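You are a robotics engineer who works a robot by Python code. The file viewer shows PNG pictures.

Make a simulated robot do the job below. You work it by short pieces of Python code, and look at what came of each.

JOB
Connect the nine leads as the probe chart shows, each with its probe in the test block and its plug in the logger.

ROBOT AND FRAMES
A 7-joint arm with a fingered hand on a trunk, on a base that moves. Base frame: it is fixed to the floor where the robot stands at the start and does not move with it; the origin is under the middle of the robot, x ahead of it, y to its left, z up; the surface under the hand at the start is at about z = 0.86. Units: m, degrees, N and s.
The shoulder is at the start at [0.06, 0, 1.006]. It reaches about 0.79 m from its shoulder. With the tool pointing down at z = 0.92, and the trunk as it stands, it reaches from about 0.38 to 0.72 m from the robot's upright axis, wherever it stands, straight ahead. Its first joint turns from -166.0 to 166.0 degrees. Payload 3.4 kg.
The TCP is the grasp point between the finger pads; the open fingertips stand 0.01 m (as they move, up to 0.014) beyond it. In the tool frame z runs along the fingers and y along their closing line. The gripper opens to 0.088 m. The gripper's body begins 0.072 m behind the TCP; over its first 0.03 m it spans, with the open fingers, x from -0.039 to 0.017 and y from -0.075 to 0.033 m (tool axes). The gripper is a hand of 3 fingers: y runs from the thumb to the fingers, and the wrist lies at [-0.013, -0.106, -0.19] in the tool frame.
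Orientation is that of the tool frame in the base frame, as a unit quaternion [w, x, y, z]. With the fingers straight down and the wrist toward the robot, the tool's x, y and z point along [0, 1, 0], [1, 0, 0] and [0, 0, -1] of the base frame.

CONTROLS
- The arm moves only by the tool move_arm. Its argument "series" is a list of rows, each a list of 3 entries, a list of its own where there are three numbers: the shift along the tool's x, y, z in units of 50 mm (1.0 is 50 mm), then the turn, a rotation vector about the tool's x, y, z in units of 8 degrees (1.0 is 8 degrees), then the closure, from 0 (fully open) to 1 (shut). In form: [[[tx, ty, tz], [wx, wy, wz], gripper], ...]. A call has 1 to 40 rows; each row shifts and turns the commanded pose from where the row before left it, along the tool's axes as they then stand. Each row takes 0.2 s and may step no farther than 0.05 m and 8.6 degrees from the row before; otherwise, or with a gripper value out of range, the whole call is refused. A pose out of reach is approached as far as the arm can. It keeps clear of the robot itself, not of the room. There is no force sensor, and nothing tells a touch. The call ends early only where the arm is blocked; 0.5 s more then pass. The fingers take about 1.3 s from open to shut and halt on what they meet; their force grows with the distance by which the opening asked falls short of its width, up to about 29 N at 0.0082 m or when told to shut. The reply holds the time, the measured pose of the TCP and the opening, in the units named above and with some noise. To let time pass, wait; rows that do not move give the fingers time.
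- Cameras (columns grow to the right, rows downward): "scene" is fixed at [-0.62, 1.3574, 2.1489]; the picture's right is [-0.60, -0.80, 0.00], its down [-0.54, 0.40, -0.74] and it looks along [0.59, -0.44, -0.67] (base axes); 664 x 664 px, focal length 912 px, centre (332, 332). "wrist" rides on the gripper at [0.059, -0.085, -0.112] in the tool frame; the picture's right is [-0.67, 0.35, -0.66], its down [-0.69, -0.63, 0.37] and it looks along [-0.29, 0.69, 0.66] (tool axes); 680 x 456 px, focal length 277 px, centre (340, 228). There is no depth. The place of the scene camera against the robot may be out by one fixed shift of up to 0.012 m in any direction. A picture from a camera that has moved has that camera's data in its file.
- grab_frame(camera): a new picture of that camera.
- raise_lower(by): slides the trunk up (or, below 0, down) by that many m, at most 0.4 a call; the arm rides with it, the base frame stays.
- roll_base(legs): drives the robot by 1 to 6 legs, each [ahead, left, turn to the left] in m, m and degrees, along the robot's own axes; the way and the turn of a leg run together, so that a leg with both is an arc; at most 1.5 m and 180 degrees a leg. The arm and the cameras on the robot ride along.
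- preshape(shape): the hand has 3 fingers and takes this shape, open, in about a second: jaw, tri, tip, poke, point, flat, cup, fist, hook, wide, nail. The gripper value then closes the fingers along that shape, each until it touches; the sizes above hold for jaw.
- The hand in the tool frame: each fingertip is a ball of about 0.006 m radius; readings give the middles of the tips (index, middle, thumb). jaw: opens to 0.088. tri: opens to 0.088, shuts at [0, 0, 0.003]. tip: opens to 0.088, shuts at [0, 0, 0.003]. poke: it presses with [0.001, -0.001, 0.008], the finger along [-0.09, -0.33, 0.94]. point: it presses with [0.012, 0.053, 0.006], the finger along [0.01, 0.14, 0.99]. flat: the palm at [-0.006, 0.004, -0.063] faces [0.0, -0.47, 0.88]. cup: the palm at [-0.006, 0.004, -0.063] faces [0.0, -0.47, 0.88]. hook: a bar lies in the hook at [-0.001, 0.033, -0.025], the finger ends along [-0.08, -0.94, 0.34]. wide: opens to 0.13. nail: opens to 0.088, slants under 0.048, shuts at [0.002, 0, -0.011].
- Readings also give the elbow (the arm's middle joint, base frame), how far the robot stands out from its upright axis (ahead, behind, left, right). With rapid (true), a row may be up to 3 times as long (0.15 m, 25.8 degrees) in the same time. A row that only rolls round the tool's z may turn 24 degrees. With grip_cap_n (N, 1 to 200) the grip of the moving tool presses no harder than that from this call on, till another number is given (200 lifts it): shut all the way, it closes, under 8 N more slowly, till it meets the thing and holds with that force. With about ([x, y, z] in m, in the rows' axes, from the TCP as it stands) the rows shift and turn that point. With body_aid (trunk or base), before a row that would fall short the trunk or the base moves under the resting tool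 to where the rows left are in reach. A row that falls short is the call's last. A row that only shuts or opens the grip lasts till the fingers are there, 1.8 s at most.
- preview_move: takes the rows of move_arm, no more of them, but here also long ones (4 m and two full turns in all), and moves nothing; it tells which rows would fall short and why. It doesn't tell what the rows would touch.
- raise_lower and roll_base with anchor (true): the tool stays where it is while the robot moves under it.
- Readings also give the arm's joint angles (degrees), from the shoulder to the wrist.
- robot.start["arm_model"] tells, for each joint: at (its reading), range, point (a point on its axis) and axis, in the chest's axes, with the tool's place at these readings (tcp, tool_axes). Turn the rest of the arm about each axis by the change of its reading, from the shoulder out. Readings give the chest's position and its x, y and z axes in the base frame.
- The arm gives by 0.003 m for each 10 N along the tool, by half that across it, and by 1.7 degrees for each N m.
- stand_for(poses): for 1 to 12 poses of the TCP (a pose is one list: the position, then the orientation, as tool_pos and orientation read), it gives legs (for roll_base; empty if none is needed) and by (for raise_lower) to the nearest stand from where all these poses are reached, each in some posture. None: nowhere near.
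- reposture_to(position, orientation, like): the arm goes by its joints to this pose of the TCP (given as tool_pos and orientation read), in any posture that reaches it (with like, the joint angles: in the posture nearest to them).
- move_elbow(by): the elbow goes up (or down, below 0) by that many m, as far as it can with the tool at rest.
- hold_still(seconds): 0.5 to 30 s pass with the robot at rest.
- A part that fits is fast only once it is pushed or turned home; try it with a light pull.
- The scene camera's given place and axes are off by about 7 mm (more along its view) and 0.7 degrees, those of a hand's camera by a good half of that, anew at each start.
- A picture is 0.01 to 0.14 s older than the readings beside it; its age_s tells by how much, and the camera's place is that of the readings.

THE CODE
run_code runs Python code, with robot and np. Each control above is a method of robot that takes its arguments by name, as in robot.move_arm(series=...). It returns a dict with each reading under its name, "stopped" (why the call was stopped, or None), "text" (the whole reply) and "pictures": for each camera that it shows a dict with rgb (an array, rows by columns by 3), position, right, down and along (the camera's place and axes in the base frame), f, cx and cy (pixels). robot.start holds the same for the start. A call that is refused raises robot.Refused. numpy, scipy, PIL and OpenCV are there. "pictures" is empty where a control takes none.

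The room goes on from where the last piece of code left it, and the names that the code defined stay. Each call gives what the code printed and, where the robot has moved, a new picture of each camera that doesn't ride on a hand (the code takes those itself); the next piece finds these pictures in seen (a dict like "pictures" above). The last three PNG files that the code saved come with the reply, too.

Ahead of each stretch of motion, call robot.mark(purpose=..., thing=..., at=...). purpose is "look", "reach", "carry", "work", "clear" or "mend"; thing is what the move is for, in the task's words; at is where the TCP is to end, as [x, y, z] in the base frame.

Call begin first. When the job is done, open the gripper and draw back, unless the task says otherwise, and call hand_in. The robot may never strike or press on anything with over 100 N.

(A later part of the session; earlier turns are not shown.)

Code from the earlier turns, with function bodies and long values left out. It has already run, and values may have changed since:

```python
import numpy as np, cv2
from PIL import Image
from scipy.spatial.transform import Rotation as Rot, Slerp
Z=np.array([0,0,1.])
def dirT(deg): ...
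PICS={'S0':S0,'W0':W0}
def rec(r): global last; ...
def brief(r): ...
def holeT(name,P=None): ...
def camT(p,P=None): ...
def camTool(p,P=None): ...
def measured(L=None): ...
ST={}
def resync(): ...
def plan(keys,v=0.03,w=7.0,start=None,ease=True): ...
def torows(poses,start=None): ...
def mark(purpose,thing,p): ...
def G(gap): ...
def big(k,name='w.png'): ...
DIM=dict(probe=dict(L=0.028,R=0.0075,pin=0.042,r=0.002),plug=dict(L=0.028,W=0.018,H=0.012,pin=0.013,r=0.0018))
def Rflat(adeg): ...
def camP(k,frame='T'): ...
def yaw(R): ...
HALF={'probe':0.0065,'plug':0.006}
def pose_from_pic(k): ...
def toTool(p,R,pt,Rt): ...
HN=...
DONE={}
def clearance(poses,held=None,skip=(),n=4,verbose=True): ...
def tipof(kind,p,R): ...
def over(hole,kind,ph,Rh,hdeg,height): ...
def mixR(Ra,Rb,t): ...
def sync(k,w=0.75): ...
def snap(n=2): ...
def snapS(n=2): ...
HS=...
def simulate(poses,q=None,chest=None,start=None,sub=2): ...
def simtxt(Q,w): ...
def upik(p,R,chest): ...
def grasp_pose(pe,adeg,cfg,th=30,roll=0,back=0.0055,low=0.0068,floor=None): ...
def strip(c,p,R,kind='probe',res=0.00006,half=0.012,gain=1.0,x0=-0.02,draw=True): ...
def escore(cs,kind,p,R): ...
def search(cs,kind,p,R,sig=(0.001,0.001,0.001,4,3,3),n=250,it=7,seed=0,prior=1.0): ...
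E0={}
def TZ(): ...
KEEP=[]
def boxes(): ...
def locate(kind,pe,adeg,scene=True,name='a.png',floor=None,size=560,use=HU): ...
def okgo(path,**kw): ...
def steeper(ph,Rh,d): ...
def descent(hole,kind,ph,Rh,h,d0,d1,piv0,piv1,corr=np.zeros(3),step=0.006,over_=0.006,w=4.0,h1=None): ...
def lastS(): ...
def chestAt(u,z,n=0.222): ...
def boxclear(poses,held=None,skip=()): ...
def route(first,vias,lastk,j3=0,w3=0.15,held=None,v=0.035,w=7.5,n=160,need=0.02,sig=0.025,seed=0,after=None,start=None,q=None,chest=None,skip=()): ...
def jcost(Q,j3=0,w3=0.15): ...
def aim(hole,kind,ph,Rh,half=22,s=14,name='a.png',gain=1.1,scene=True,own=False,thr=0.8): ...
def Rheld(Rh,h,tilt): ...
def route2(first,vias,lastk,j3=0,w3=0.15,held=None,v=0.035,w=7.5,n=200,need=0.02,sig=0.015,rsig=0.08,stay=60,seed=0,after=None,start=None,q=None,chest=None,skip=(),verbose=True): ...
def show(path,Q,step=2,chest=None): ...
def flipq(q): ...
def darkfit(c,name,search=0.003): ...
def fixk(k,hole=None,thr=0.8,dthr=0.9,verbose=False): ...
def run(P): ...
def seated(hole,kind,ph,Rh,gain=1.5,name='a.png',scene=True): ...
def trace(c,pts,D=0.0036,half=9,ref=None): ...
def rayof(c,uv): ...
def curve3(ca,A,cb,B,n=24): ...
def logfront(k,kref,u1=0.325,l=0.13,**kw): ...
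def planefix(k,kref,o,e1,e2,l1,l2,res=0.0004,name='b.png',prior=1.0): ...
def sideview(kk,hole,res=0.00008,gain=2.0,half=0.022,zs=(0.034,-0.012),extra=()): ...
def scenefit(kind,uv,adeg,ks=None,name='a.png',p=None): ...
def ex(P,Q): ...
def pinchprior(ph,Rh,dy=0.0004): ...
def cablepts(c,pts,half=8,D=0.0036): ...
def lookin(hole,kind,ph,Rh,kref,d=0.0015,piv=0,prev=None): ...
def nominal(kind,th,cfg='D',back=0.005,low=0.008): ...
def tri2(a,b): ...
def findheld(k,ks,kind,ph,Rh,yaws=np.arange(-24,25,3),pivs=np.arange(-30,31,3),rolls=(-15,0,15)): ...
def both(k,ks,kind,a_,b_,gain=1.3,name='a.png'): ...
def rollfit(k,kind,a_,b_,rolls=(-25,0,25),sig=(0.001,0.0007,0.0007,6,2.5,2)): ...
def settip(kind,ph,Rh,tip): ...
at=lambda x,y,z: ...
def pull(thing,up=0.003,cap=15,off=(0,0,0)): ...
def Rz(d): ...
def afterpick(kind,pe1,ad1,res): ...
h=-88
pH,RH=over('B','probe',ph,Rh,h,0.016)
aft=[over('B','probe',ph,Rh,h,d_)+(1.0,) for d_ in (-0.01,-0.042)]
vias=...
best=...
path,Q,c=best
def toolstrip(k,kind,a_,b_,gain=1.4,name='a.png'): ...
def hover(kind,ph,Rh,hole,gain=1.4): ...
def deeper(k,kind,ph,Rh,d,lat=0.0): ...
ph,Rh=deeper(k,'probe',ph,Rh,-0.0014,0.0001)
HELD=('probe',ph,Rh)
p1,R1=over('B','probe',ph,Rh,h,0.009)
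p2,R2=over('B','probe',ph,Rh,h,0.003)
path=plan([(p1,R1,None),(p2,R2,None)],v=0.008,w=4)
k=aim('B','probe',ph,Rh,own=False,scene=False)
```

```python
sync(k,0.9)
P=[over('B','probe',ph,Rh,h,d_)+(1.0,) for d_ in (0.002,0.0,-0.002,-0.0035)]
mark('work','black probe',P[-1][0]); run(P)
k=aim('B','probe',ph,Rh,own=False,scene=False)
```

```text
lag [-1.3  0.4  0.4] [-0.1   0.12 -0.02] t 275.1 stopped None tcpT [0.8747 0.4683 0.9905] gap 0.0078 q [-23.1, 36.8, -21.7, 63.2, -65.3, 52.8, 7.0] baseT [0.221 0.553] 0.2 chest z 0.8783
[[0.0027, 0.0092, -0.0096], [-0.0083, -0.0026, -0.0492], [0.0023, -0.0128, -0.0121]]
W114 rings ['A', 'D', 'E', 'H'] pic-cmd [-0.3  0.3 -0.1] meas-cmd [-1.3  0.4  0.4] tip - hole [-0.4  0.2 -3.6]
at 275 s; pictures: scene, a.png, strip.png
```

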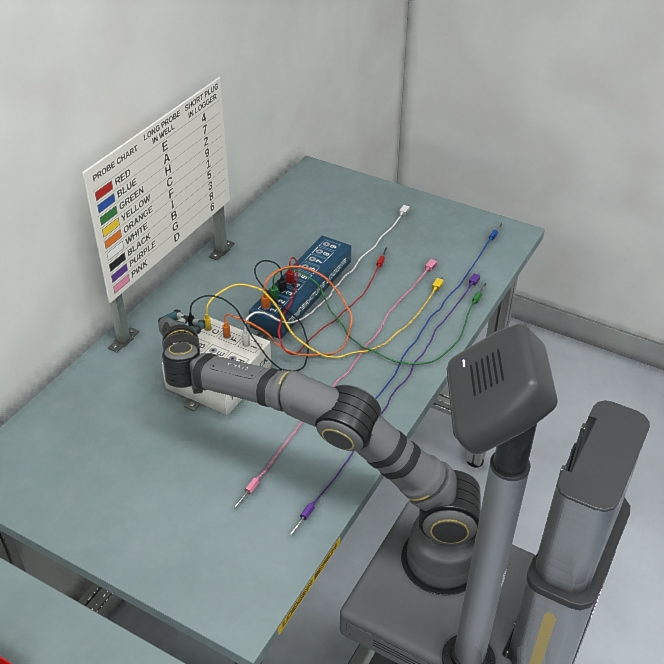

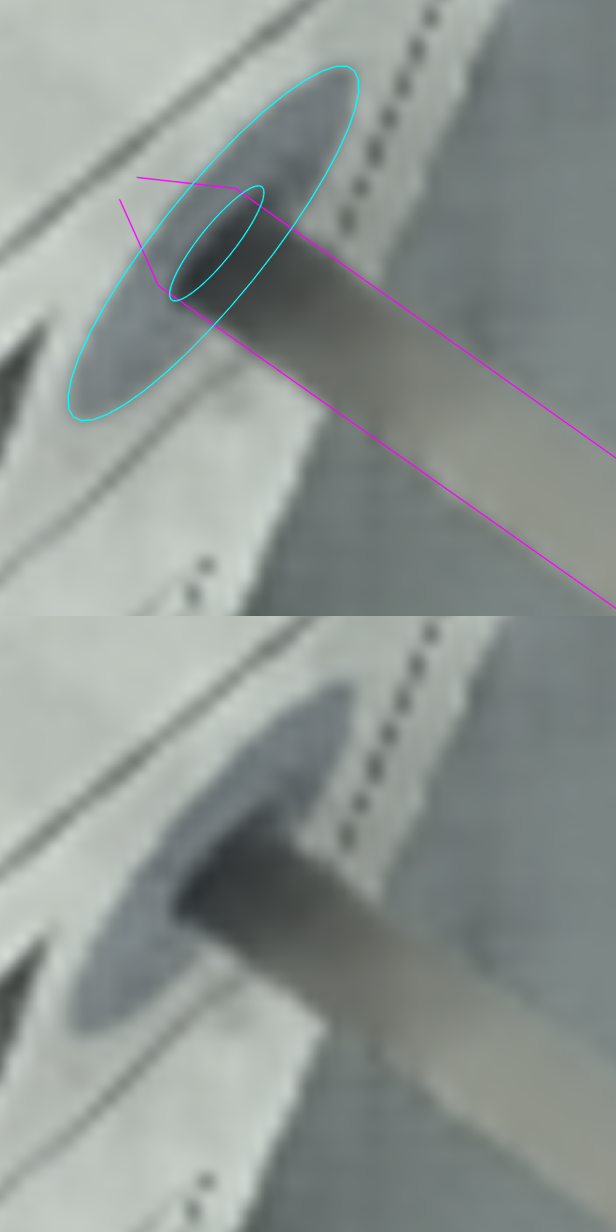

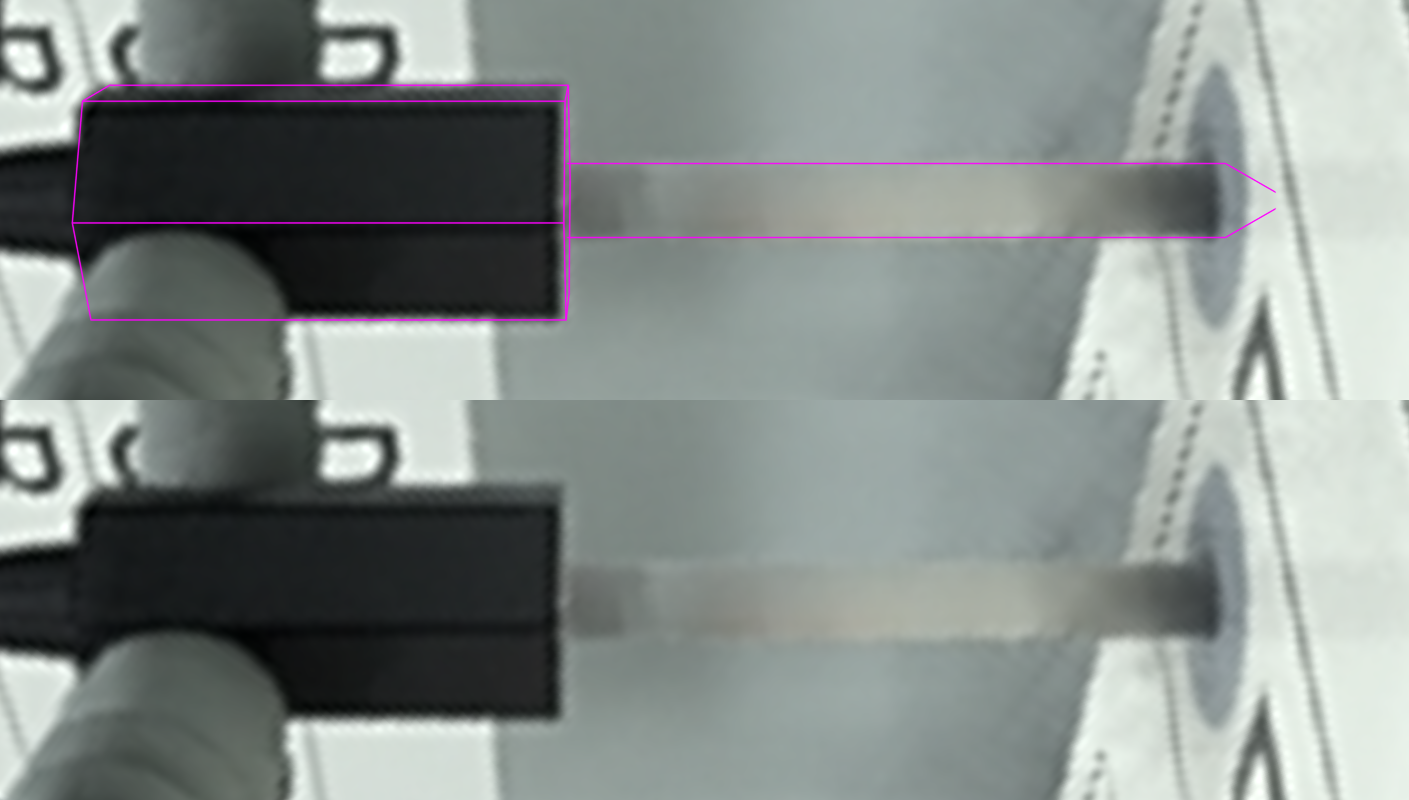

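```python
def runcap(P,cap):
    r=rec(robot.move_arm(series=torows(P),grip_cap_n=cap)); ST['p'],ST['R'],ST['g']=np.array(P[-1][0]),P[-1][1],P[-1][2]
    print('lag',((measured()[0]-ST['p'])*1e3).round(1),end=' '); brief(r); print(last['fingertips'])
sync(k,0.7); pv1=7
P=descent('B','probe',ph,Rh,h,0.0035,0.0425,0,pv1,over_=0.0065)
clearance(P,None,n=5); Q,m_=simulate(P); print(simtxt(Q,m_))
mark('work','black probe',P[-1][0]); runcap(P,23)
ph2,Rh2=steeper(ph,Rh,pv1); k,face=seated('B','probe',ph2,Rh2,scene=False); Image.fromarray(sideview(k,'B',gain=1.5)).save('b.png')
```

```text
clear: block 8mm tip_@8, in C 34mm ttip@6, yellow arc 38mm ttip@6, in F 39mm tip_@6, tail C 39mm itip@6
end [-22.  37. -21.  68. -63.  49.  14.] j1 -23..-22 j4 64..68 j5 -65..-62 j6 49..52 j7 8..14 step 1 miss 0
lag [-1.2 -0.6  3. ] t 277.3 stopped None tcpT [0.8756 0.4678 0.9457] gap 0.007 q [-22.0, 36.8, -20.8, 67.6, -62.5, 49.4, 12.8] baseT [0.221 0.553] 0.2 chest z 0.8783
[[0.0027, 0.0092, -0.0096], [-0.0071, -0.0017, -0.0492], [-0.0004, -0.0108, -0.0135]]
W115 rings [] pic-cmd [-1.3 -0.1  2.7] face - hole [-0.5  0.6  0.3] axis [-0.029  0.035 -0.999] in hand [ 5.2 -0.  -9.1] score 182
at 277 s; pictures: scene, a.png, b.png
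```

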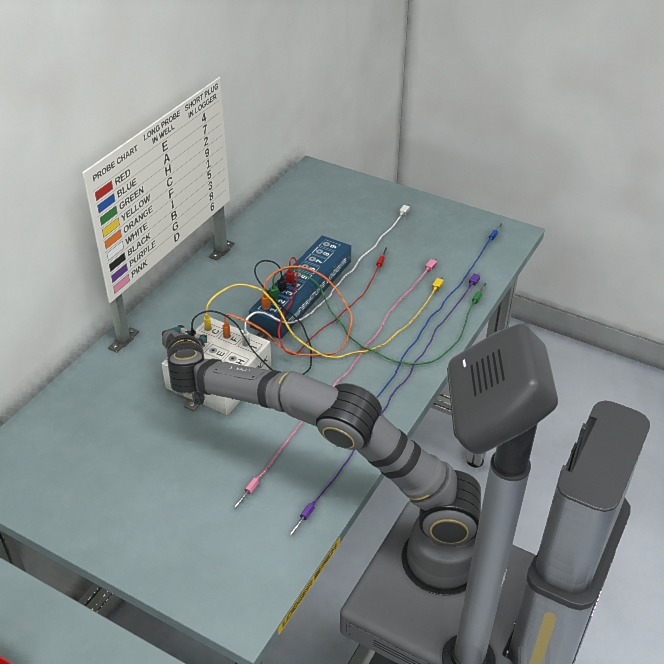

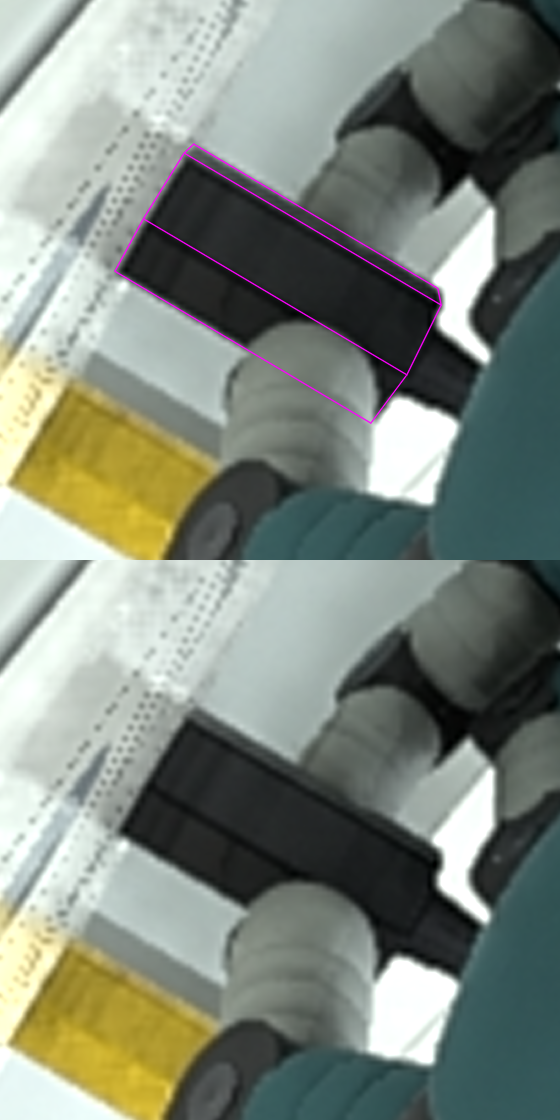

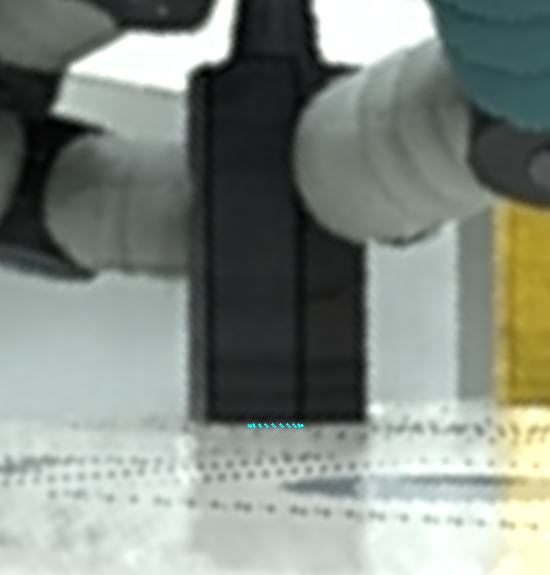

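```python
pull('black probe',0.005,20,(0.0005,0,0.0005))
k=snap(4); fixk(k); Image.fromarray(sideview(k,'B',gain=1.5)).save('b.png')
DONE['B']='black'
def nominalU(kind,th,back=0.006,low=0.006):
    pe=np.array([0.6,0.0,TZ()+HALF[kind]]); pg,Rg=grasp_pose(pe,-90,'U',th=th,roll=0,back=back,low=low); return toTool(pe,Rflat(-90),pg,Rg)
for u_ in (0.28,0.32,0.36):
    ch=chestAt(u_,0.879); print('base u',u_)
    for nm,cf in (('blue probe','U'),('red probe','U'),('green probe','U'),('pink probe','D'),('purple probe','D')):
        pe,Re=E0[nm]; pg,Rg=grasp_pose(pe,yaw(Re),cf,th=20,roll=0,back=0.006,low=0.006); q_,m_=upik(pg+Z*0.028,Rg,ch); print('  pick',nm,q_.round(0),round(m_,3))
    for hole,h_ in (('A',-3),('A',-15),('E',-10),('H',-5)):
        for th_,ht in ((12,0.016),(24,-0.042)):
            a_,b_=nominalU('probe',th_); p_,R_=over(hole,'probe',a_,b_,h_,ht); q_,m_=upik(p_,R_,ch); print('  ',hole,h_,th_,ht,q_.round(0),round(m_,3),end=' ')
            if u_==0.32: clearance([(p_,R_,1)],None,n=4)
            else: print()
```

```text
lag [-0.5 -0.4 -2.9] t 278.3 stopped None tcpT [0.8745 0.4678 0.9482] gap 0.006 q [-21.8, 36.5, -20.5, 67.3, -62.0, 49.7, 11.6] baseT [0.221 0.553] 0.2 chest z 0.8772
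[[0.0026, 0.0081, -0.011], [-0.0071, -0.0017, -0.0492], [0.0025, -0.0113, -0.0118]]
base u 0.28
  pick blue probe [ 74.  35.   0.  63.  36.  58. -94.] 0
  pick red probe [ 43.  18.   0.  88.  36.  47. -91.] 0
  pick green probe [  72.  -20.    0.  129.   41.   48. -101.] 0
  pick pink probe [-56.  12.   0.  98. -34.  39.  84.] 0
  pick purple probe [-72.   1.   0. 111. -42.  46. 103.] 0
   A -3 12 0.016 [-41.  67.   0.  14. -79.  83. 162.] 0 
   A -3 24 -0.042 [-40.  69.   0.  14. -70.  85. 156.] 0 
   A -15 12 0.016 [-41.  67.   0.  17. -81.  94. 167.] 0.042 
   A -15 24 -0.042 [-41.  75.  -0.   6. -71.  97. 158.] 0.043 
   E -10 12 0.016 [ -41.   42.    0.   57.  -81.   87. -178.] 0 
   E -10 24 -0.042 [-40.  45.   0.  57. -72.  86. 176.] 0 
   H -5 12 0.016 [ -44.   29.    0.   79.  -82.   84. -171.] 0 
   H -5 24 -0.042 [ -43.   31.    0.   79.  -73.   82. -177.] 0 
base u 0.32
  pick blue probe [ 75.  48.   0.  41.  34.  66. -89.] 0
  pick red probe [ 46.  24.   0.  79.  37.  51. -93.] 0
  pick green probe [  74.  -11.    0.  122.   42.   49. -104.] 0
  pick pink probe [-52.   5.   0. 106. -33.  36.  81.] 0
  pick purple probe [-69.  -8.   0. 120. -42.  44. 101.] 0
   A -3 12 0.016 [-38.  48.   0.  47. -81.  77. 176.] 0 clear: tail B 35mm idip@0, in B 43mm mpip@0, yellow arc 53mm ipip@0, block 56mm flange@0
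   A -3 24 -0.042 [-37.  51.   0.  46. -72.  78. 169.] 0 clear: in B 4mm ipip@0, tail B 10mm ipip@0, block 10mm mpip@0, in C 48mm ipip@0
   A -15 12 0.016 [-38.  64.   0.  21. -81.  92. 167.] 0.02 clear: tail B 37mm idip@0, in B 46mm mpip@0, yellow arc 57mm ipip@0, block 62mm heel@0
   A -15 24 -0.042 [-38.  73.  -0.   7. -71.  95. 157.] 0.02 clear: block 10mm mpip@0, in B 12mm ipip@0, tail B 18mm idip@0, in F 54mm ipip@0
   E -10 12 0.016 [ -37.   35.    0.   68.  -82.   83. -175.] 0 clear: yellow arc 11mm ipip@0, orange arc 21mm mmcp@0, white arc 30mm mmcp@0, tail I 31mm mmcp@0
   E -10 24 -0.042 [-36.  38.   0.  69. -73.  81. 179.] 0 clear: orange arc 5mm ipip@0, yellow arc 5mm ipip@0, in F 8mm ipip@0, block 10mm mpip@0
   H -5 12 0.016 [ -40.   22.    0.   88.  -83.   80. -168.] 0 clear: orange arc 18mm mmcp@0, yellow arc 25mm idip@0, white arc 28mm ipip@0, tail I 35mm idip@0
   H -5 24 -0.042 [ -39.   25.    0.   88.  -75.   77. -175.] 0 clear: orange arc 3mm ipip@0, in I 5mm ipip@0, block 10mm mpip@0, tail I 11mm ipip@0
base u 0.36
  pick blue probe [ 76.  58.   0.  26.  33.  71. -87.] 0.022
  pick red probe [ 50.  32.   0.  67.  36.  56. -94.] 0
  pick green probe [  76.   -3.    0.  113.   43.   50. -106.] 0
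  pick pink probe [-48.  -2.   0. 113. -30.  33.  76.] 0
  pick purple probe [-66. -16.   0. 127. -41.  43.  97.] 0
   A -3 12 0.016 [ -34.   40.    0.   60.  -83.   73. -179.] 0 
   A -3 24 -0.042 [-33.  43.   0.  60. -74.  73. 173.] 0 
   A -15 12 0.016 [-35.  57.   0.  31. -80.  88. 171.] 0 
   A -15 24 -0.042 [-34.  60.   0.  31. -71.  89. 165.] 0 
   E -10 12 0.016 [ -33.   29.    0.   77.  -83.   78. -172.] 0 
   E -10 24 -0.042 [ -32.   32.    0.   77.  -74.   77. -179.] 0 
   H -5 12 0.016 [ -36.   17.    0.   95.  -85.   76. -167.] 0 
   H -5 24 -0.042 [ -35.   20.    0.   95.  -77.   73. -173.] 0
at 278 s; pictures: scene, b.png
```

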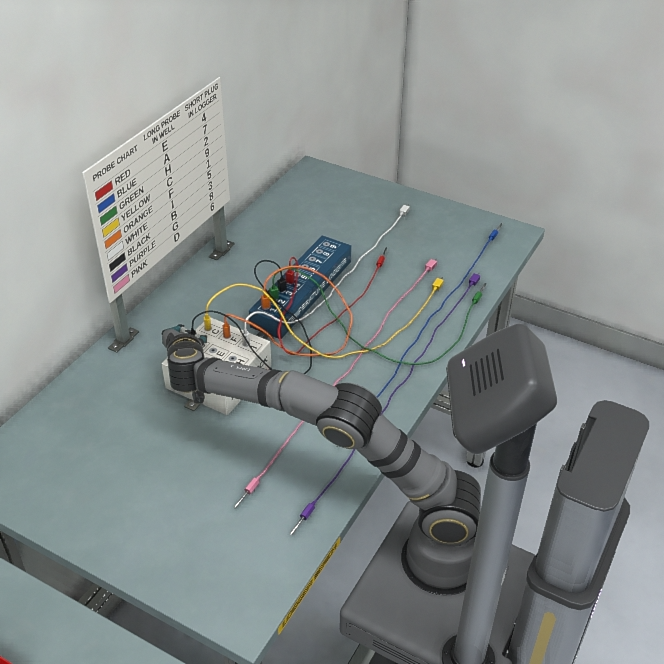

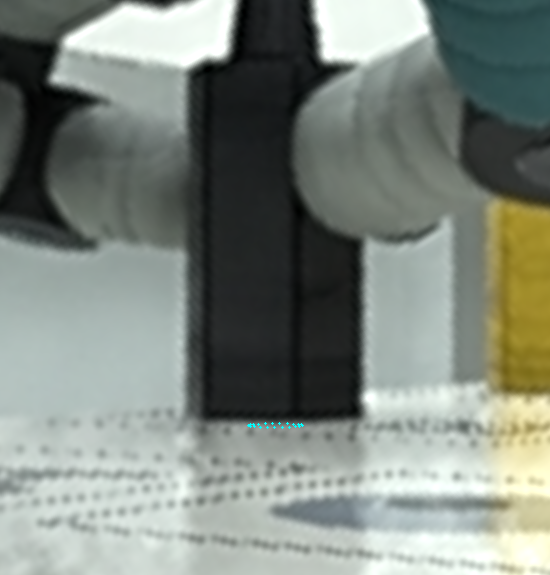

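```python
pe1,Re=E0['blue probe']; pe1,ad1=scenefit('probe',None,yaw(Re),p=pe1)
pg,Rg=grasp_pose(pe1,ad1,'U',th=22,roll=0.5,back=0.006,low=0.006)
KEEP.append(('black arc',np.array([0.72,0.39,0]),np.array([0.875,0.475,1.01])))
DU=-0.233; g0=G(0.023); p0,R0=ST['p']-Z*0.003,ST['R'].copy(); hb=-dirT(h); s0=(p0,R0,g0)
first=[(p0+hb*0.014+Z*0.005,R0,g0),(p0+hb*0.042+[-0.004,0,0.026],Rz(4)@R0,g0)]; best=None
pend=pg+[0.0,-DU,0.075]
for seed in (0,1):
    P_,Q_=route(first,[(np.array([0.81,0.535,1.03]),0.15),(np.array([0.66,0.42,1.04]),0.5),(np.array([0.55,0.17,0.99]),0.85)],[(pend,Rg,g0)],start=s0,n=140,seed=seed,sig=0.02,v=0.042)
    c_=jcost(Q_)+0.5*len(P_)
    if best is None or c_<best[2]: best=(P_,Q_,c_)
path,Q,c=best; show(path,Q); clearance(path,n=6)
```

```text
probe [([0.5238, -0.2445, 0.8661], np.float64(-89.9), 43), ([0.5239, -0.2445, 0.8661], np.float64(-89.8), 44)]
route 20 rows cost 58.4 short 0.0 vias [[0.815, 0.524, 1.005, 0.246], [0.666, 0.437, 1.031, 0.517], [0.541, 0.175, 0.977, 0.896]]
end [ -90.  -63. -101.   24.  -43.   76.  -70.] j1 -90..-24 j4 24..111 j5 -62..-30 j6 51..76 j7 -70..14 step 13 miss 0 elbow [0.32 0.32 0.99]
route 21 rows cost 43.0 short 0.0 vias [[0.864, 0.522, 1.037, 0.289], [0.788, 0.339, 1.041, 0.28], [0.594, 0.141, 0.99, 1.264]]
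end [ 74.  53.  -5.  25.  37.  75. -84.] j1 -25..74 j4 25..69 j5 -62..37 j6 42..81 j7 -84..12 step 8 miss 0 elbow [0.34 0.33 1.01]
[0.875 0.486 0.955] h -88 dip 23 [-24.  37. -20.  66. -62.  52.  12.] [0.45 0.62 1.07]
[0.868 0.518 1.007] h -77 dip 29 [-23.  26. -16.  69. -56.  47.   3.] [0.42 0.6  1.1 ]
[0.856 0.504 1.038] h -70 dip 39 [-14.  19. -10.  69. -41.  43.  -9.] [0.4  0.58 1.11]
[0.827 0.425 1.04 ] h -79 dip 42 [ -5.  17. -10.  68. -31.  47. -20.] [0.39 0.56 1.12]
[0.794 0.349 1.041] h -88 dip 46 [  6.  18. -11.  64. -20.  52. -32.] [0.39 0.54 1.11]
[0.743 0.284 1.035] h -99 dip 52 [ 17.  19. -11.  60.  -8.  60. -43.] [0.39 0.51 1.11]
[0.681 0.23  1.021] h -113 dip 60 [ 29.  21. -12.  56.   3.  69. -52.] [0.39 0.49 1.11]
[0.621 0.175 1.001] h -127 dip 65 [ 42.  25. -12.  51.  13.  78. -60.] [0.38 0.45 1.1 ]
[0.576 0.109 0.979] h -128 dip 68 [ 54.  34. -12.  43.  21.  81. -69.] [0.38 0.41 1.08]
[0.542 0.039 0.952] h -109 dip 70 [ 66.  43.  -9.  35.  30.  77. -78.] [0.36 0.37 1.05]
[ 0.525 -0.011  0.931] h -89 dip 68 [ 74.  53.  -5.  25.  37.  75. -84.] [0.34 0.33 1.01]
clear: in B -5mm itip@0, tail B 0mm itip@0, black arc 3mm ttip@0, block 18mm tip_@0, orange loop 19mm idip@13, yellow arc 39mm itip@6
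at 278 s; pictures: a.png
```

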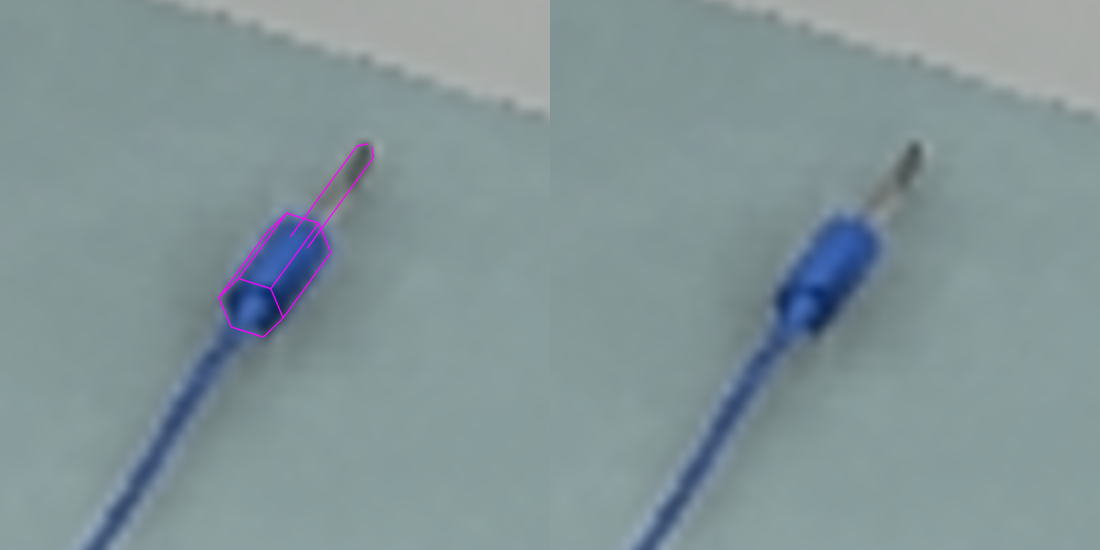

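```python
pm_=np.array([0.765,0.515,1.06]); Rm_=mixR(first[-1][1],Rg,0.4)
path1=plan(first+[(np.array([0.835,0.535,1.025]),mixR(first[-1][1],Rg,0.15),None),(pm_,Rm_,g0)],v=0.035,w=7.5,start=s0)
Q1,m_=simulate(path1,start=s0); print(simtxt(Q1,m_)); clearance(path1,n=5)
clearance([(pm_+[0,DU*t_,0],Rm_,g0) for t_ in np.linspace(0,1,8)][1:],n=3) if False else None
ch=chestAt(0.553+DU,0.879); s1=(pm_+[0,DU,0],Rm_,g0)
path2=plan([(np.array([0.62,0.02,1.0]),mixR(Rm_,Rg,0.6),None),(pg+[0.008,0.03,0.06],Rg,None),(pg+Z*0.028,Rg,g0)],v=0.04,w=7.5,start=s1)
Q2,m_=simulate(path2,q=Q1[-1],start=s1,chest=ch); print(simtxt(Q2,m_)); print(boxclear([(pm_+[0,DU*t_,0],Rm_,g0) for t_ in np.linspace(0,1,10)]+path2,None,()).min(0).round(3),[b[0] for b in boxes()])
```

```text
end [-26.   9. -15.  76. -48.  62.   1.] j1 -27..-23 j4 66..76 j5 -63..-48 j6 52..62 j7 1..12 step 7 miss 0
clear: in B -5mm itip@0, tail B 0mm itip@0, black arc 2mm ttip@0, block 17mm tip_@0, in C 39mm itip@0
end [ -83.  -55. -123.   46.  -17.   60.  -74.] j1 -83..-17 j4 46..102 j5 -47..0 j6 41..61 j7 -74..1 step 20 miss 0
[0.129 0.141 0.026 0.225 0.101 0.087 0.11  0.098 0.134 0.127 0.13  0.121 0.128 0.117 0.127 0.115 0.13  0.121 0.13  0.121 0.074 0.074 0.092 0.087 0.04  0.064 0.049] ['block', 'logger', 'table', 'chart', 'in I', 'tail I', 'in F', 'tail F', 'in 4', 'tail 4', 'in 3', 'tail 3', 'in 2', 'tail 2', 'in 1', 'tail 1', 'in C', 'tail C', 'in B', 'tail B', 'white arc', 'orange arc', 'red loop', 'black loop', 'orange loop', 'yellow arc', 'black arc']
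at 278 s; pictures: none, as the robot has not moved
```

```python
best=None
for seed in (0,1):
    P_,Q_=route([],[(np.array([0.71,0.08,1.02]),0.35),(np.array([0.60,-0.13,0.96]),0.8)],[(pg+[0.002,0.006,0.045],Rg,None),(pg+Z*0.028,Rg,g0)],start=s1,q=Q1[-1],chest=ch,n=140,seed=seed,sig=0.015,v=0.042)
    c_=jcost(Q_)+0.5*len(P_)
    if best is None or c_<best[2]: best=(P_,Q_,c_)
path2,Q2,c=best; show(path2,Q2,chest=ch)
```

```text
route 17 rows cost 30.8 short 0.0 vias [[0.741, 0.072, 1.019, 0.317], [0.618, -0.142, 0.955, 0.884]]
end [ 71.  46.  -9.  46.  43.  64. -94.] j1 -24..71 j4 45..75 j5 -44..43 j6 61..68 j7 -94..-4 step 10 miss 0 elbow [0.35 0.12 1.04]
route 17 rows cost 31.1 short 0.0 vias [[0.756, 0.09, 1.037, 0.699], [0.621, -0.129, 0.969, 1.019]]
end [ 70.  46. -11.  46.  44.  64. -95.] j1 -24..70 j4 45..75 j5 -44..44 j6 62..70 j7 -95..-2 step 11 miss 0 elbow [0.35 0.12 1.04]
[0.765 0.264 1.057] h -88 dip 42 [-24.   9. -15.  75. -44.  63.  -4.] [0.35 0.34 1.13]
[0.759 0.185 1.043] h -100 dip 45 [-12.  15. -18.  67. -28.  65. -23.] [0.38 0.33 1.12]
[0.747 0.107 1.027] h -108 dip 47 [  1.  21. -19.  59. -15.  68. -38.] [0.41 0.31 1.11]
[0.728 0.031 1.009] h -111 dip 48 [ 13.  24. -20.  57.  -6.  66. -48.] [0.41 0.28 1.1 ]
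[ 0.692 -0.038  0.99 ] h -111 dip 54 [ 26.  25. -18.  58.   5.  62. -58.] [0.4  0.25 1.1 ]
[ 0.648 -0.102  0.97 ] h -109 dip 61 [ 40.  27. -16.  57.  18.  62. -69.] [0.39 0.22 1.1 ]
[ 0.6   -0.162  0.947] h -104 dip 66 [ 54.  34. -14.  52.  29.  64. -78.] [0.38 0.18 1.08]
[ 0.544 -0.215  0.922] h -92 dip 68 [ 67.  40. -10.  49.  39.  65. -89.] [0.35 0.14 1.06]
[ 0.525 -0.244  0.884] h -89 dip 68 [ 71.  46.  -9.  46.  43.  64. -94.] [0.35 0.12 1.04]
at 278 s; pictures: none, as the robot has not moved
```

```python
mark('clear','black probe',first[-1][0])
run([(p0,R0,1.0),(p0,R0,g0)])
mark('reach','blue probe',pg+Z*0.028)
if okgo(path1,fuse=0.5):
    r=rec(robot.roll_base(legs=[[0,DU,0]])); brief(r); resync(); print(r['stopped'],((ST['p']-s1[0])*1e3).round(1))
    if not r['stopped']:
        d_=ST['p']-s1[0]; n_=len(path2); path=[(p+d_*max(0,1-(i+1)/6),R,g) for i,(p,R,g) in enumerate(path2)]
        if okgo(path,fuse=0.6): k,pe1,ad1=locate('probe',pe1,ad1); big(k)
Image.fromarray(PICS[lastS()]['rgb']).crop((150,200,480,480)).resize((1320,1120),Image.BICUBIC).save('s.png')
```

```text
lag [-1.1  0.4 -0.2] [0.05 0.28 0.09] t 280.1 stopped None tcpT [0.8752 0.4672 0.9479] gap 0.0241 q [-22.1, 36.3, -20.7, 67.8, -62.4, 49.6, 12.2] baseT [0.221 0.553] 0.2 chest z 0.8774
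[[-0.0004, 0.018, -0.0101], [-0.0091, -0.0046, -0.0394], [0.0009, -0.0182, -0.0124]]
rows 7 err mm [-2.6  1.  -1.1] deg [0.25 0.   0.01] t 282.2 stopped None tcpT [0.7622 0.5155 1.0591] gap 0.0239 q [-26.0, 8.2, -14.6, 76.7, -47.7, 62.3, 0.9] baseT [0.221 0.553] 0.2 chest z 0.8782
t 284.1 stopped None tcpT [0.7639 0.2819 1.0595] gap 0.0239 q [-26.0, 8.3, -14.6, 76.6, -47.7, 62.4, 0.9] baseT [0.222 0.319] 0.3 chest z 0.8783
None [-1.3  0.4 -0.4]
rows 17 err mm [-1.1  0.4 -0.8] deg [ 0.11  0.03 -0.06] t 288.7 stopped None tcpT [ 0.5242 -0.2436  0.8837] gap 0.0239 q [72.3, 45.3, -6.8, 46.3, 40.9, 63.7, -93.7] baseT [0.222 0.319] 0.3 chest z 0.8797
W117 rings 0 pic-cmd [-1.   0.7 -1. ] end [ 0.5228 -0.244   0.8661] -89.0 moved [-1.1  0.5] 0.7 score 63
at 289 s; pictures: scene, a.png, w.png, s.png
```

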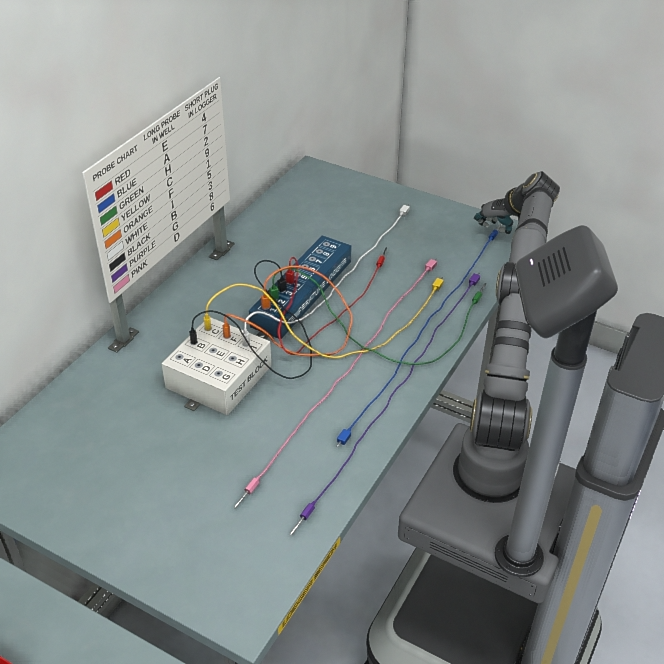

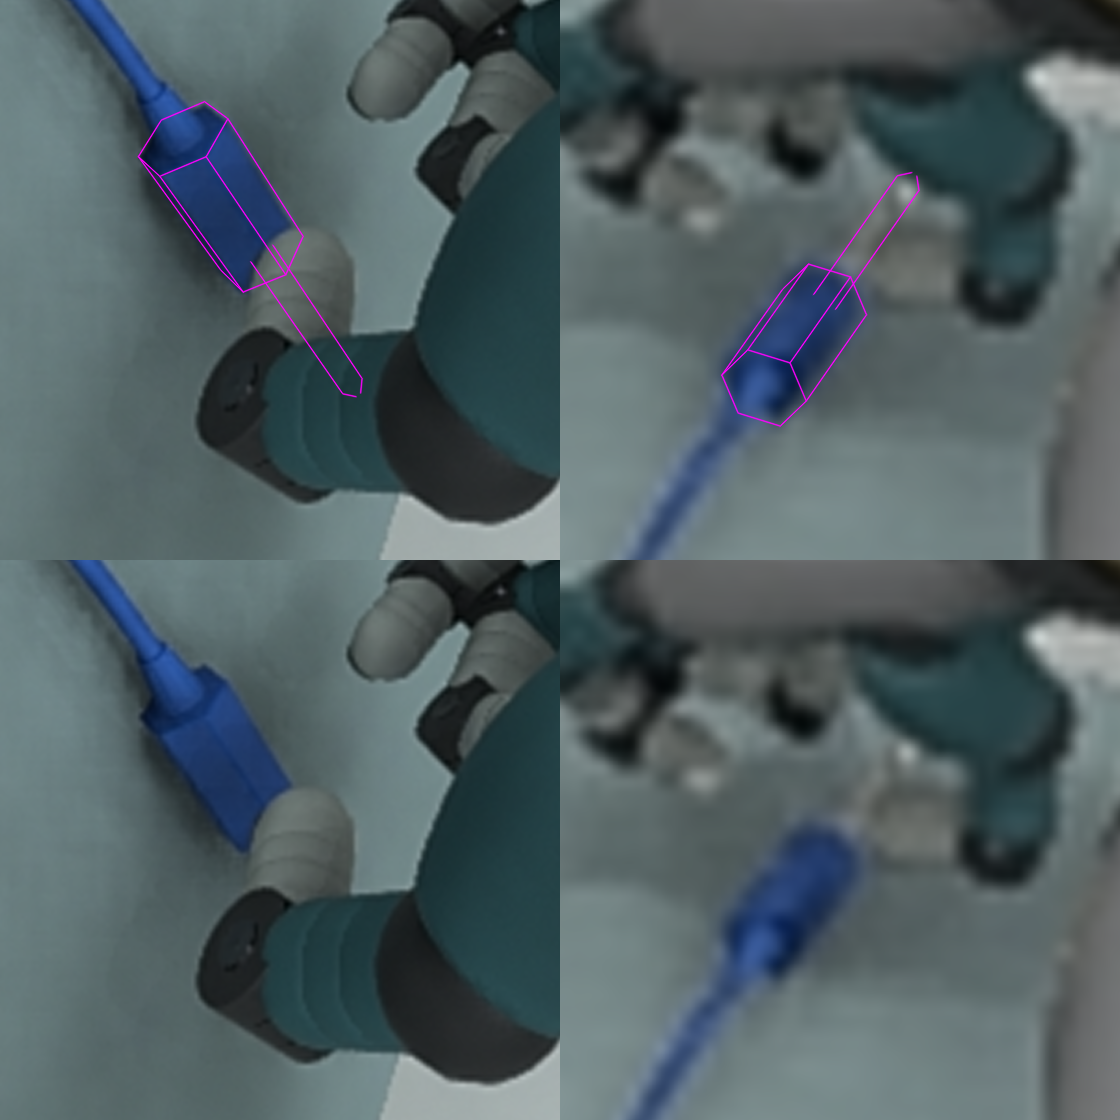

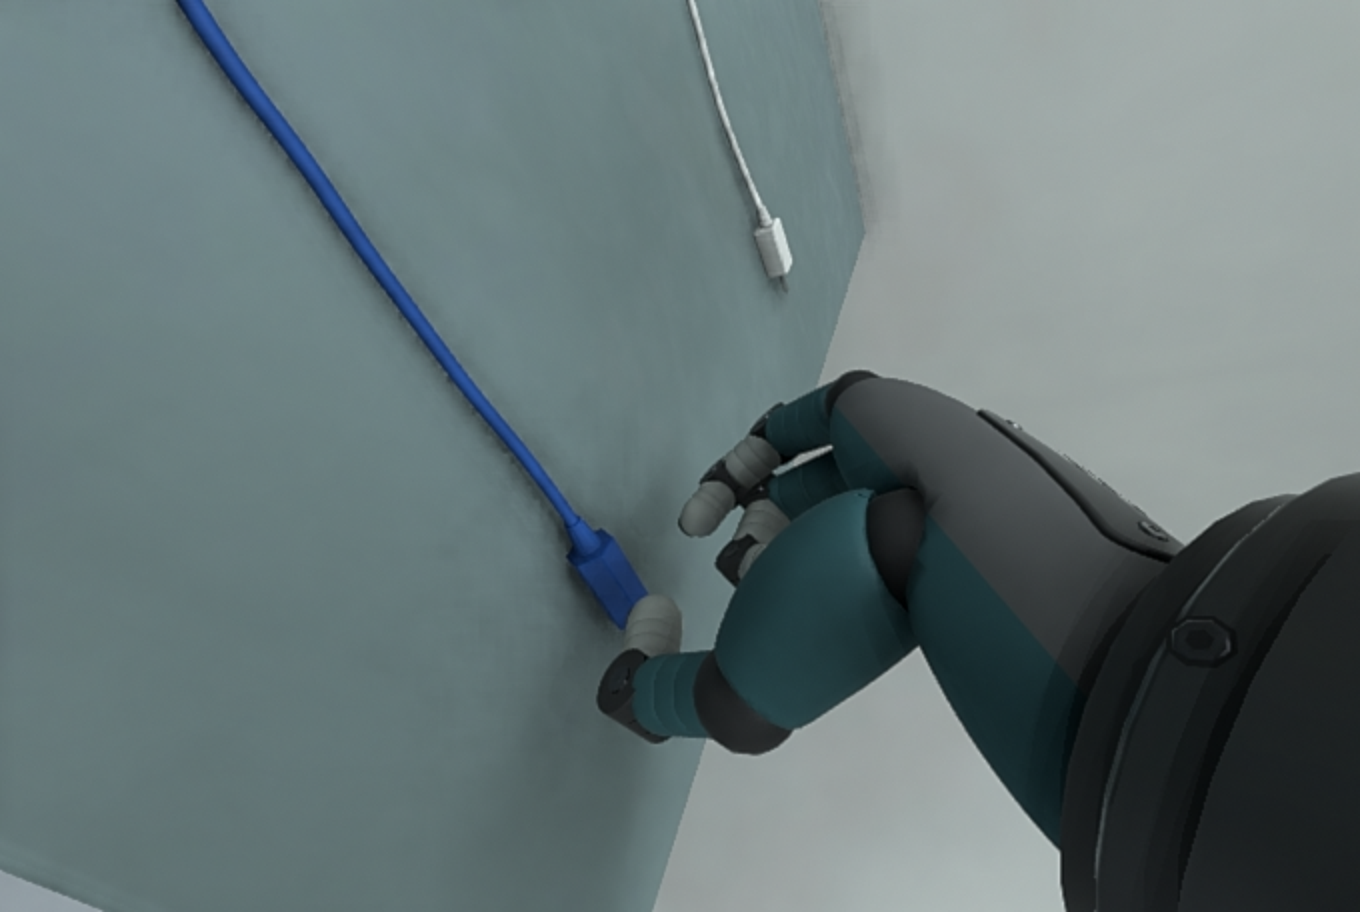

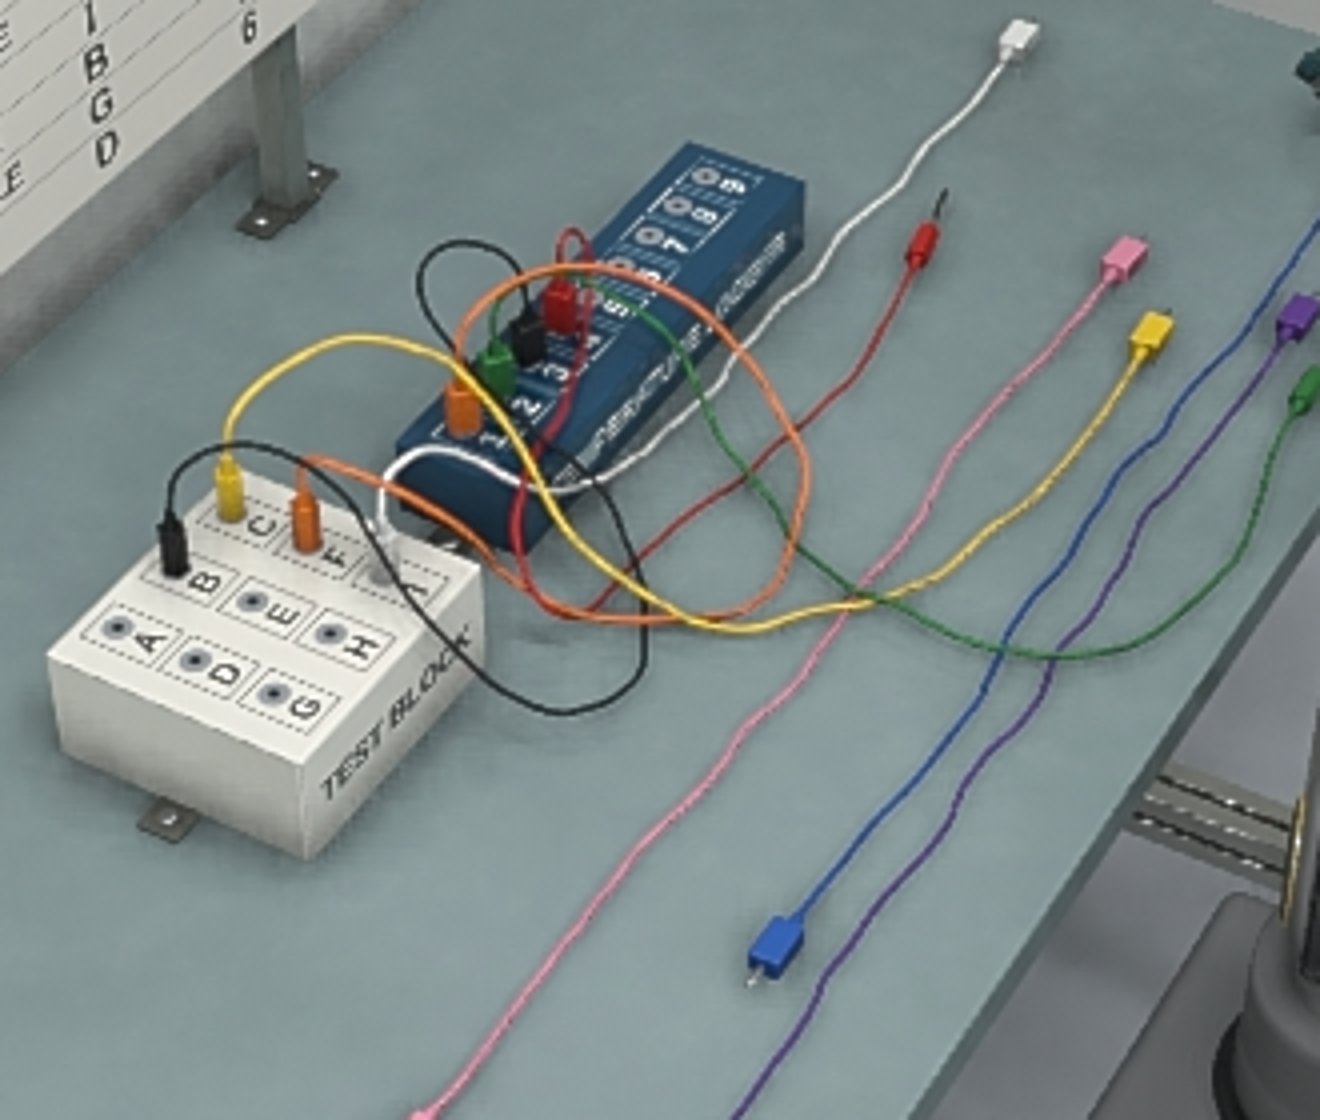

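```python
keepD=dict(DONE); DONE.update({'E':'red','H':'green'}); keepK=list(KEEP); KEEP[:]=[]
for h_ in (-12,-6,0,5,10):
    for th_ in (18,28,38):
        a_,b_=nominalU('probe',th_); p_,R_=over('A','probe',a_,b_,h_,-0.0425); print(h_,th_,end=' '); clearance([(p_,R_,1)],None,n=5)
DONE.clear(); DONE.update(keepD); KEEP[:]=keepK
print([(n_,(s_*1e3).round(1).tolist()) for n_,s_ in zip(HN,HS)][13:])
ks=snapS(10); Image.fromarray(PICS[ks]['rgb']).crop((220,240,400,390)).resize((1440,1200),Image.LANCZOS).save('s.png')
```

```text
-12 18 clear: block 8mm mpip@0, in E 9mm iprox@0, in B 10mm ipip@0, tail E 14mm iprox@0, tail B 17mm ipip@0
-12 28 clear: in B 9mm ipip@0, block 11mm mpip@0, in E 12mm iprox@0, tail E 15mm imcp@0, tail B 15mm ipip@0
-12 38 clear: in B 8mm ipip@0, tail B 14mm ipip@0, block 14mm itip@0, in E 14mm mmcp@0, tail E 16mm imcp@0
-6 18 clear: in B 6mm ipip@0, block 8mm mpip@0, in E 8mm iprox@0, tail E 11mm imcp@0, tail B 13mm ipip@0
-6 28 clear: in B 5mm ipip@0, in E 8mm mmcp@0, block 11mm mpip@0, tail E 11mm imcp@0, tail B 12mm ipip@0
-6 38 clear: in B 4mm ipip@0, in E 9mm mmcp@0, tail B 10mm ipip@0, tail E 12mm mmcp@0, block 14mm itip@0
0 18 clear: in B 3mm ipip@0, in E 3mm mmcp@0, tail E 7mm imcp@0, block 8mm mpip@0, tail B 9mm ipip@0
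0 28 clear: in B 2mm ipip@0, in E 3mm mmcp@0, tail E 8mm mmcp@0, tail B 8mm ipip@0, block 11mm mpip@0
0 38 clear: in B 1mm ipip@0, in E 5mm mmcp@0, tail B 7mm ipip@0, tail E 8mm mmcp@0, block 14mm itip@0
5 18 clear: in E -1mm mmcp@0, in B -0mm ipip@0, tail E 4mm mmcp@0, tail B 6mm ipip@0, block 7mm flange@0
5 28 clear: in B -1mm ipip@0, in E -1mm mmcp@0, tail E 4mm mmcp@0, tail B 5mm ipip@0, block 11mm mpip@0
5 38 clear: in B -1mm ipip@0, in E 2mm mmcp@0, tail B 4mm ipip@0, tail E 5mm mmcp@0, block 14mm itip@0
10 18 clear: in E -4mm mmcp@0, in B -3mm ipip@0, tail E 1mm mmcp@0, tail B 3mm ipip@0, block 4mm flange@0
10 28 clear: in E -4mm mmcp@0, in B -3mm ipip@0, tail E 1mm mmcp@0, tail B 3mm ipip@0, block 11mm mpip@0
10 38 clear: in B -1mm ipip@0, in E 0mm mmcp@0, tail B 2mm ipip@0, tail E 3mm mmcp@0, block 14mm itip@0
[('palm', [-6.0, 5.0, -75.0, 20.0]), ('heel', [-10.0, -25.0, -95.0, 25.0]), ('flange', [-13.0, -55.0, -122.0, 37.0]), ('flange2', [-13.0, -80.0, -155.0, 38.0]), ('wrist', [-13.0, -106.0, -190.0, 52.0]), ('camera', [63.0, -93.0, -120.0, 21.0])]
at 289 s; pictures: s.png
```

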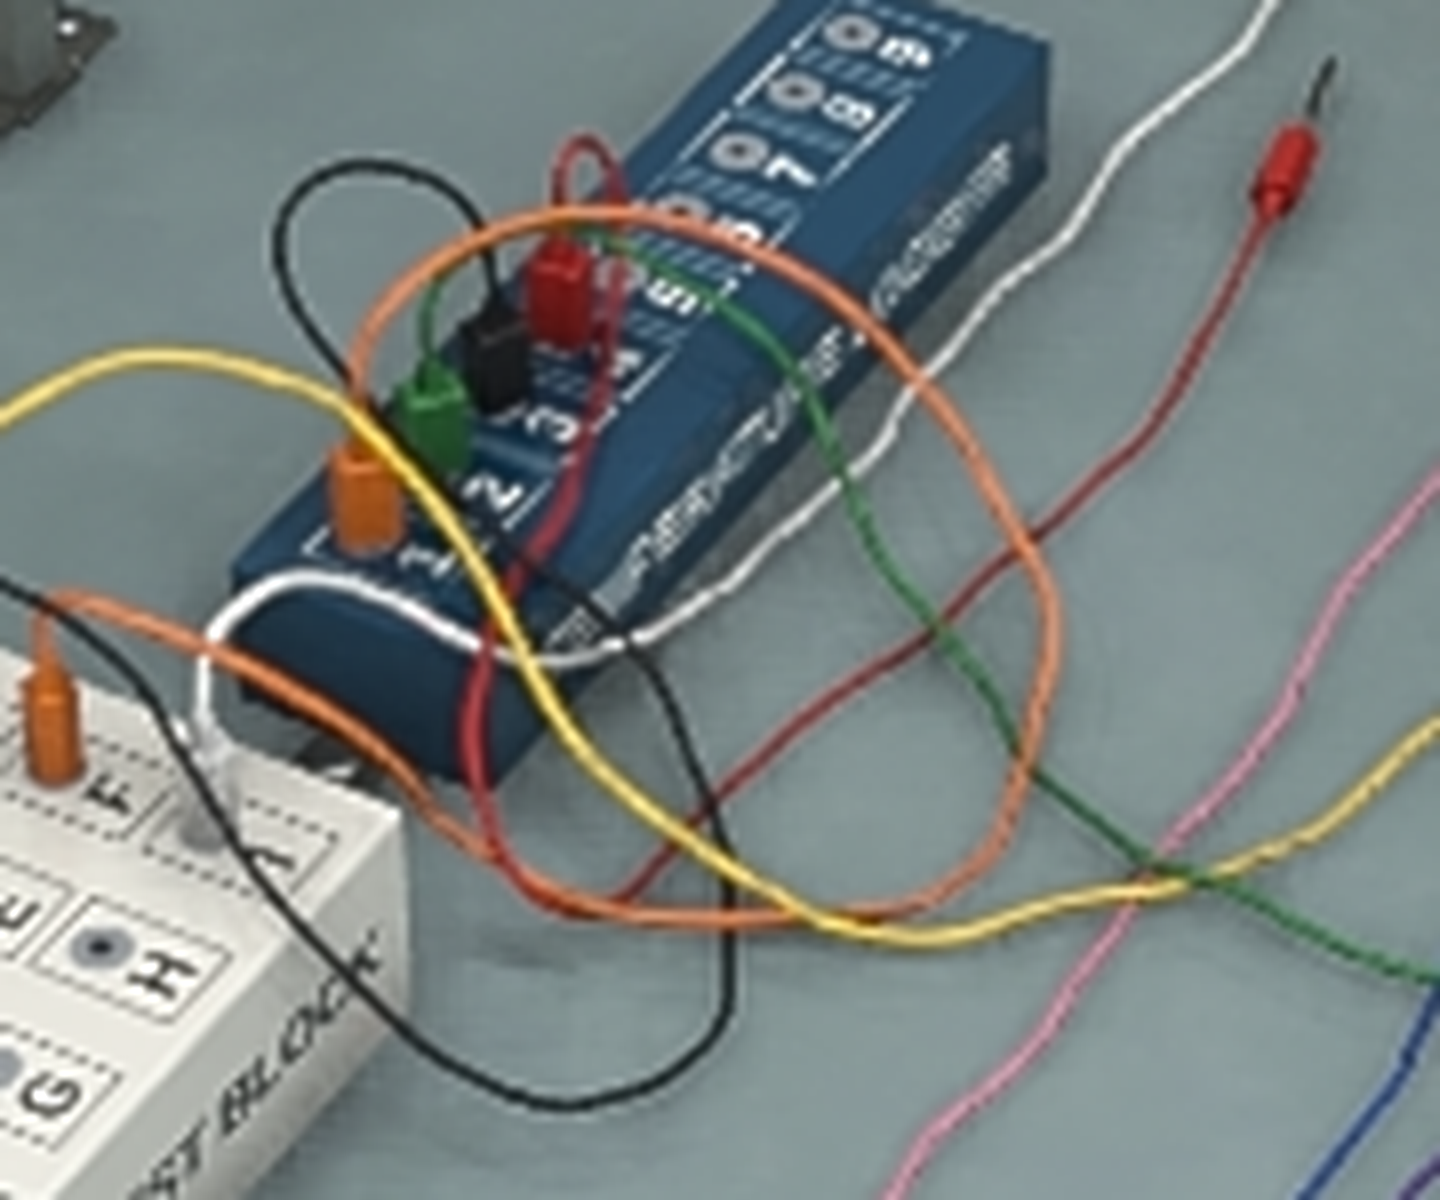

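```python
cs=camT(PICS[ks]); print(cs['position'].round(3))
def sightgap(p,R,X,q=None):
    """how far the scene camera's line to X passes from the hand"""
    v=cs['position']-X; v/=np.linalg.norm(v); C=p+HS[:,:3]@R.T-X; t=np.clip(C@v,0,None); d=np.linalg.norm(C-t[:,None]*v,axis=1)-HS[:,3]; j=d.argmin(); return round(d[j]*1e3),HN[j]
for hole in 'EH':
  for h_ in (-20,-10,0,6):
    o=[]
    for th_ in (10,20,30):
        a_,b_=nominalU('probe',th_); p_,R_=over(hole,'probe',a_,b_,h_,0.003); o.append(sightgap(p_,R_,holeT(hole)+Z*0.003))
    print(hole,h_,o)
E0['blue probe']=(pe1.copy(),Rflat(ad1))
pe1,Re=E0['red probe']; pe1,ad1=scenefit('probe',None,yaw(Re),p=pe1)
pg,Rg=grasp_pose(pe1,ad1,'U',th=22,roll=0.5,back=0.006,low=0.006)
path=plan([(ST['p']+[0.012,0.015,0.022],None,None),(np.array([0.63,-0.12,0.935]),mixR(ST['R'],Rg,0.55),None),(pg+[-0.006,-0.008,0.048],Rg,None),(pg+Z*0.028,Rg,None)],v=0.035)
Q,m_=simulate(path); print(len(path),simtxt(Q,m_)); clearance(path,n=4)
```

```text
[-0.011  1.507  2.157]
E -20 [(-3, 'tbase'), (-17, 'flange'), (-31, 'flange')]
E -10 [(-5, 'camera'), (-3, 'flange'), (-15, 'wrist')]
E 0 [(1, 'camera'), (12, 'camera'), (8, 'flange')]
E 6 [(9, 'tmcp'), (13, 'tmcp'), (16, 'tmcp')]
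H -20 [(-4, 'tbase'), (-14, 'flange'), (-28, 'flange')]
H -10 [(-8, 'camera'), (0, 'flange'), (-10, 'wrist')]
H 0 [(3, 'camera'), (11, 'camera'), (11, 'flange')]
H 6 [(9, 'tmcp'), (12, 'tmcp'), (16, 'tmcp')]
probe [([0.7105, -0.016, 0.8661], np.float64(-76.8), 52), ([0.7104, -0.0159, 0.866], np.float64(-76.6), 52)]
11 end [ 44.  20.  -1.  85.  32.  41. -83.] j1 44..71 j4 49..85 j5 32..40 j6 41..63 j7 -93..-82 step 5 miss 0
clear: logger 20mm ipip@10, table 26mm itip@10, orange loop 142mm camera@10, red loop 156mm imcp@10
at 289 s; pictures: a.png
```

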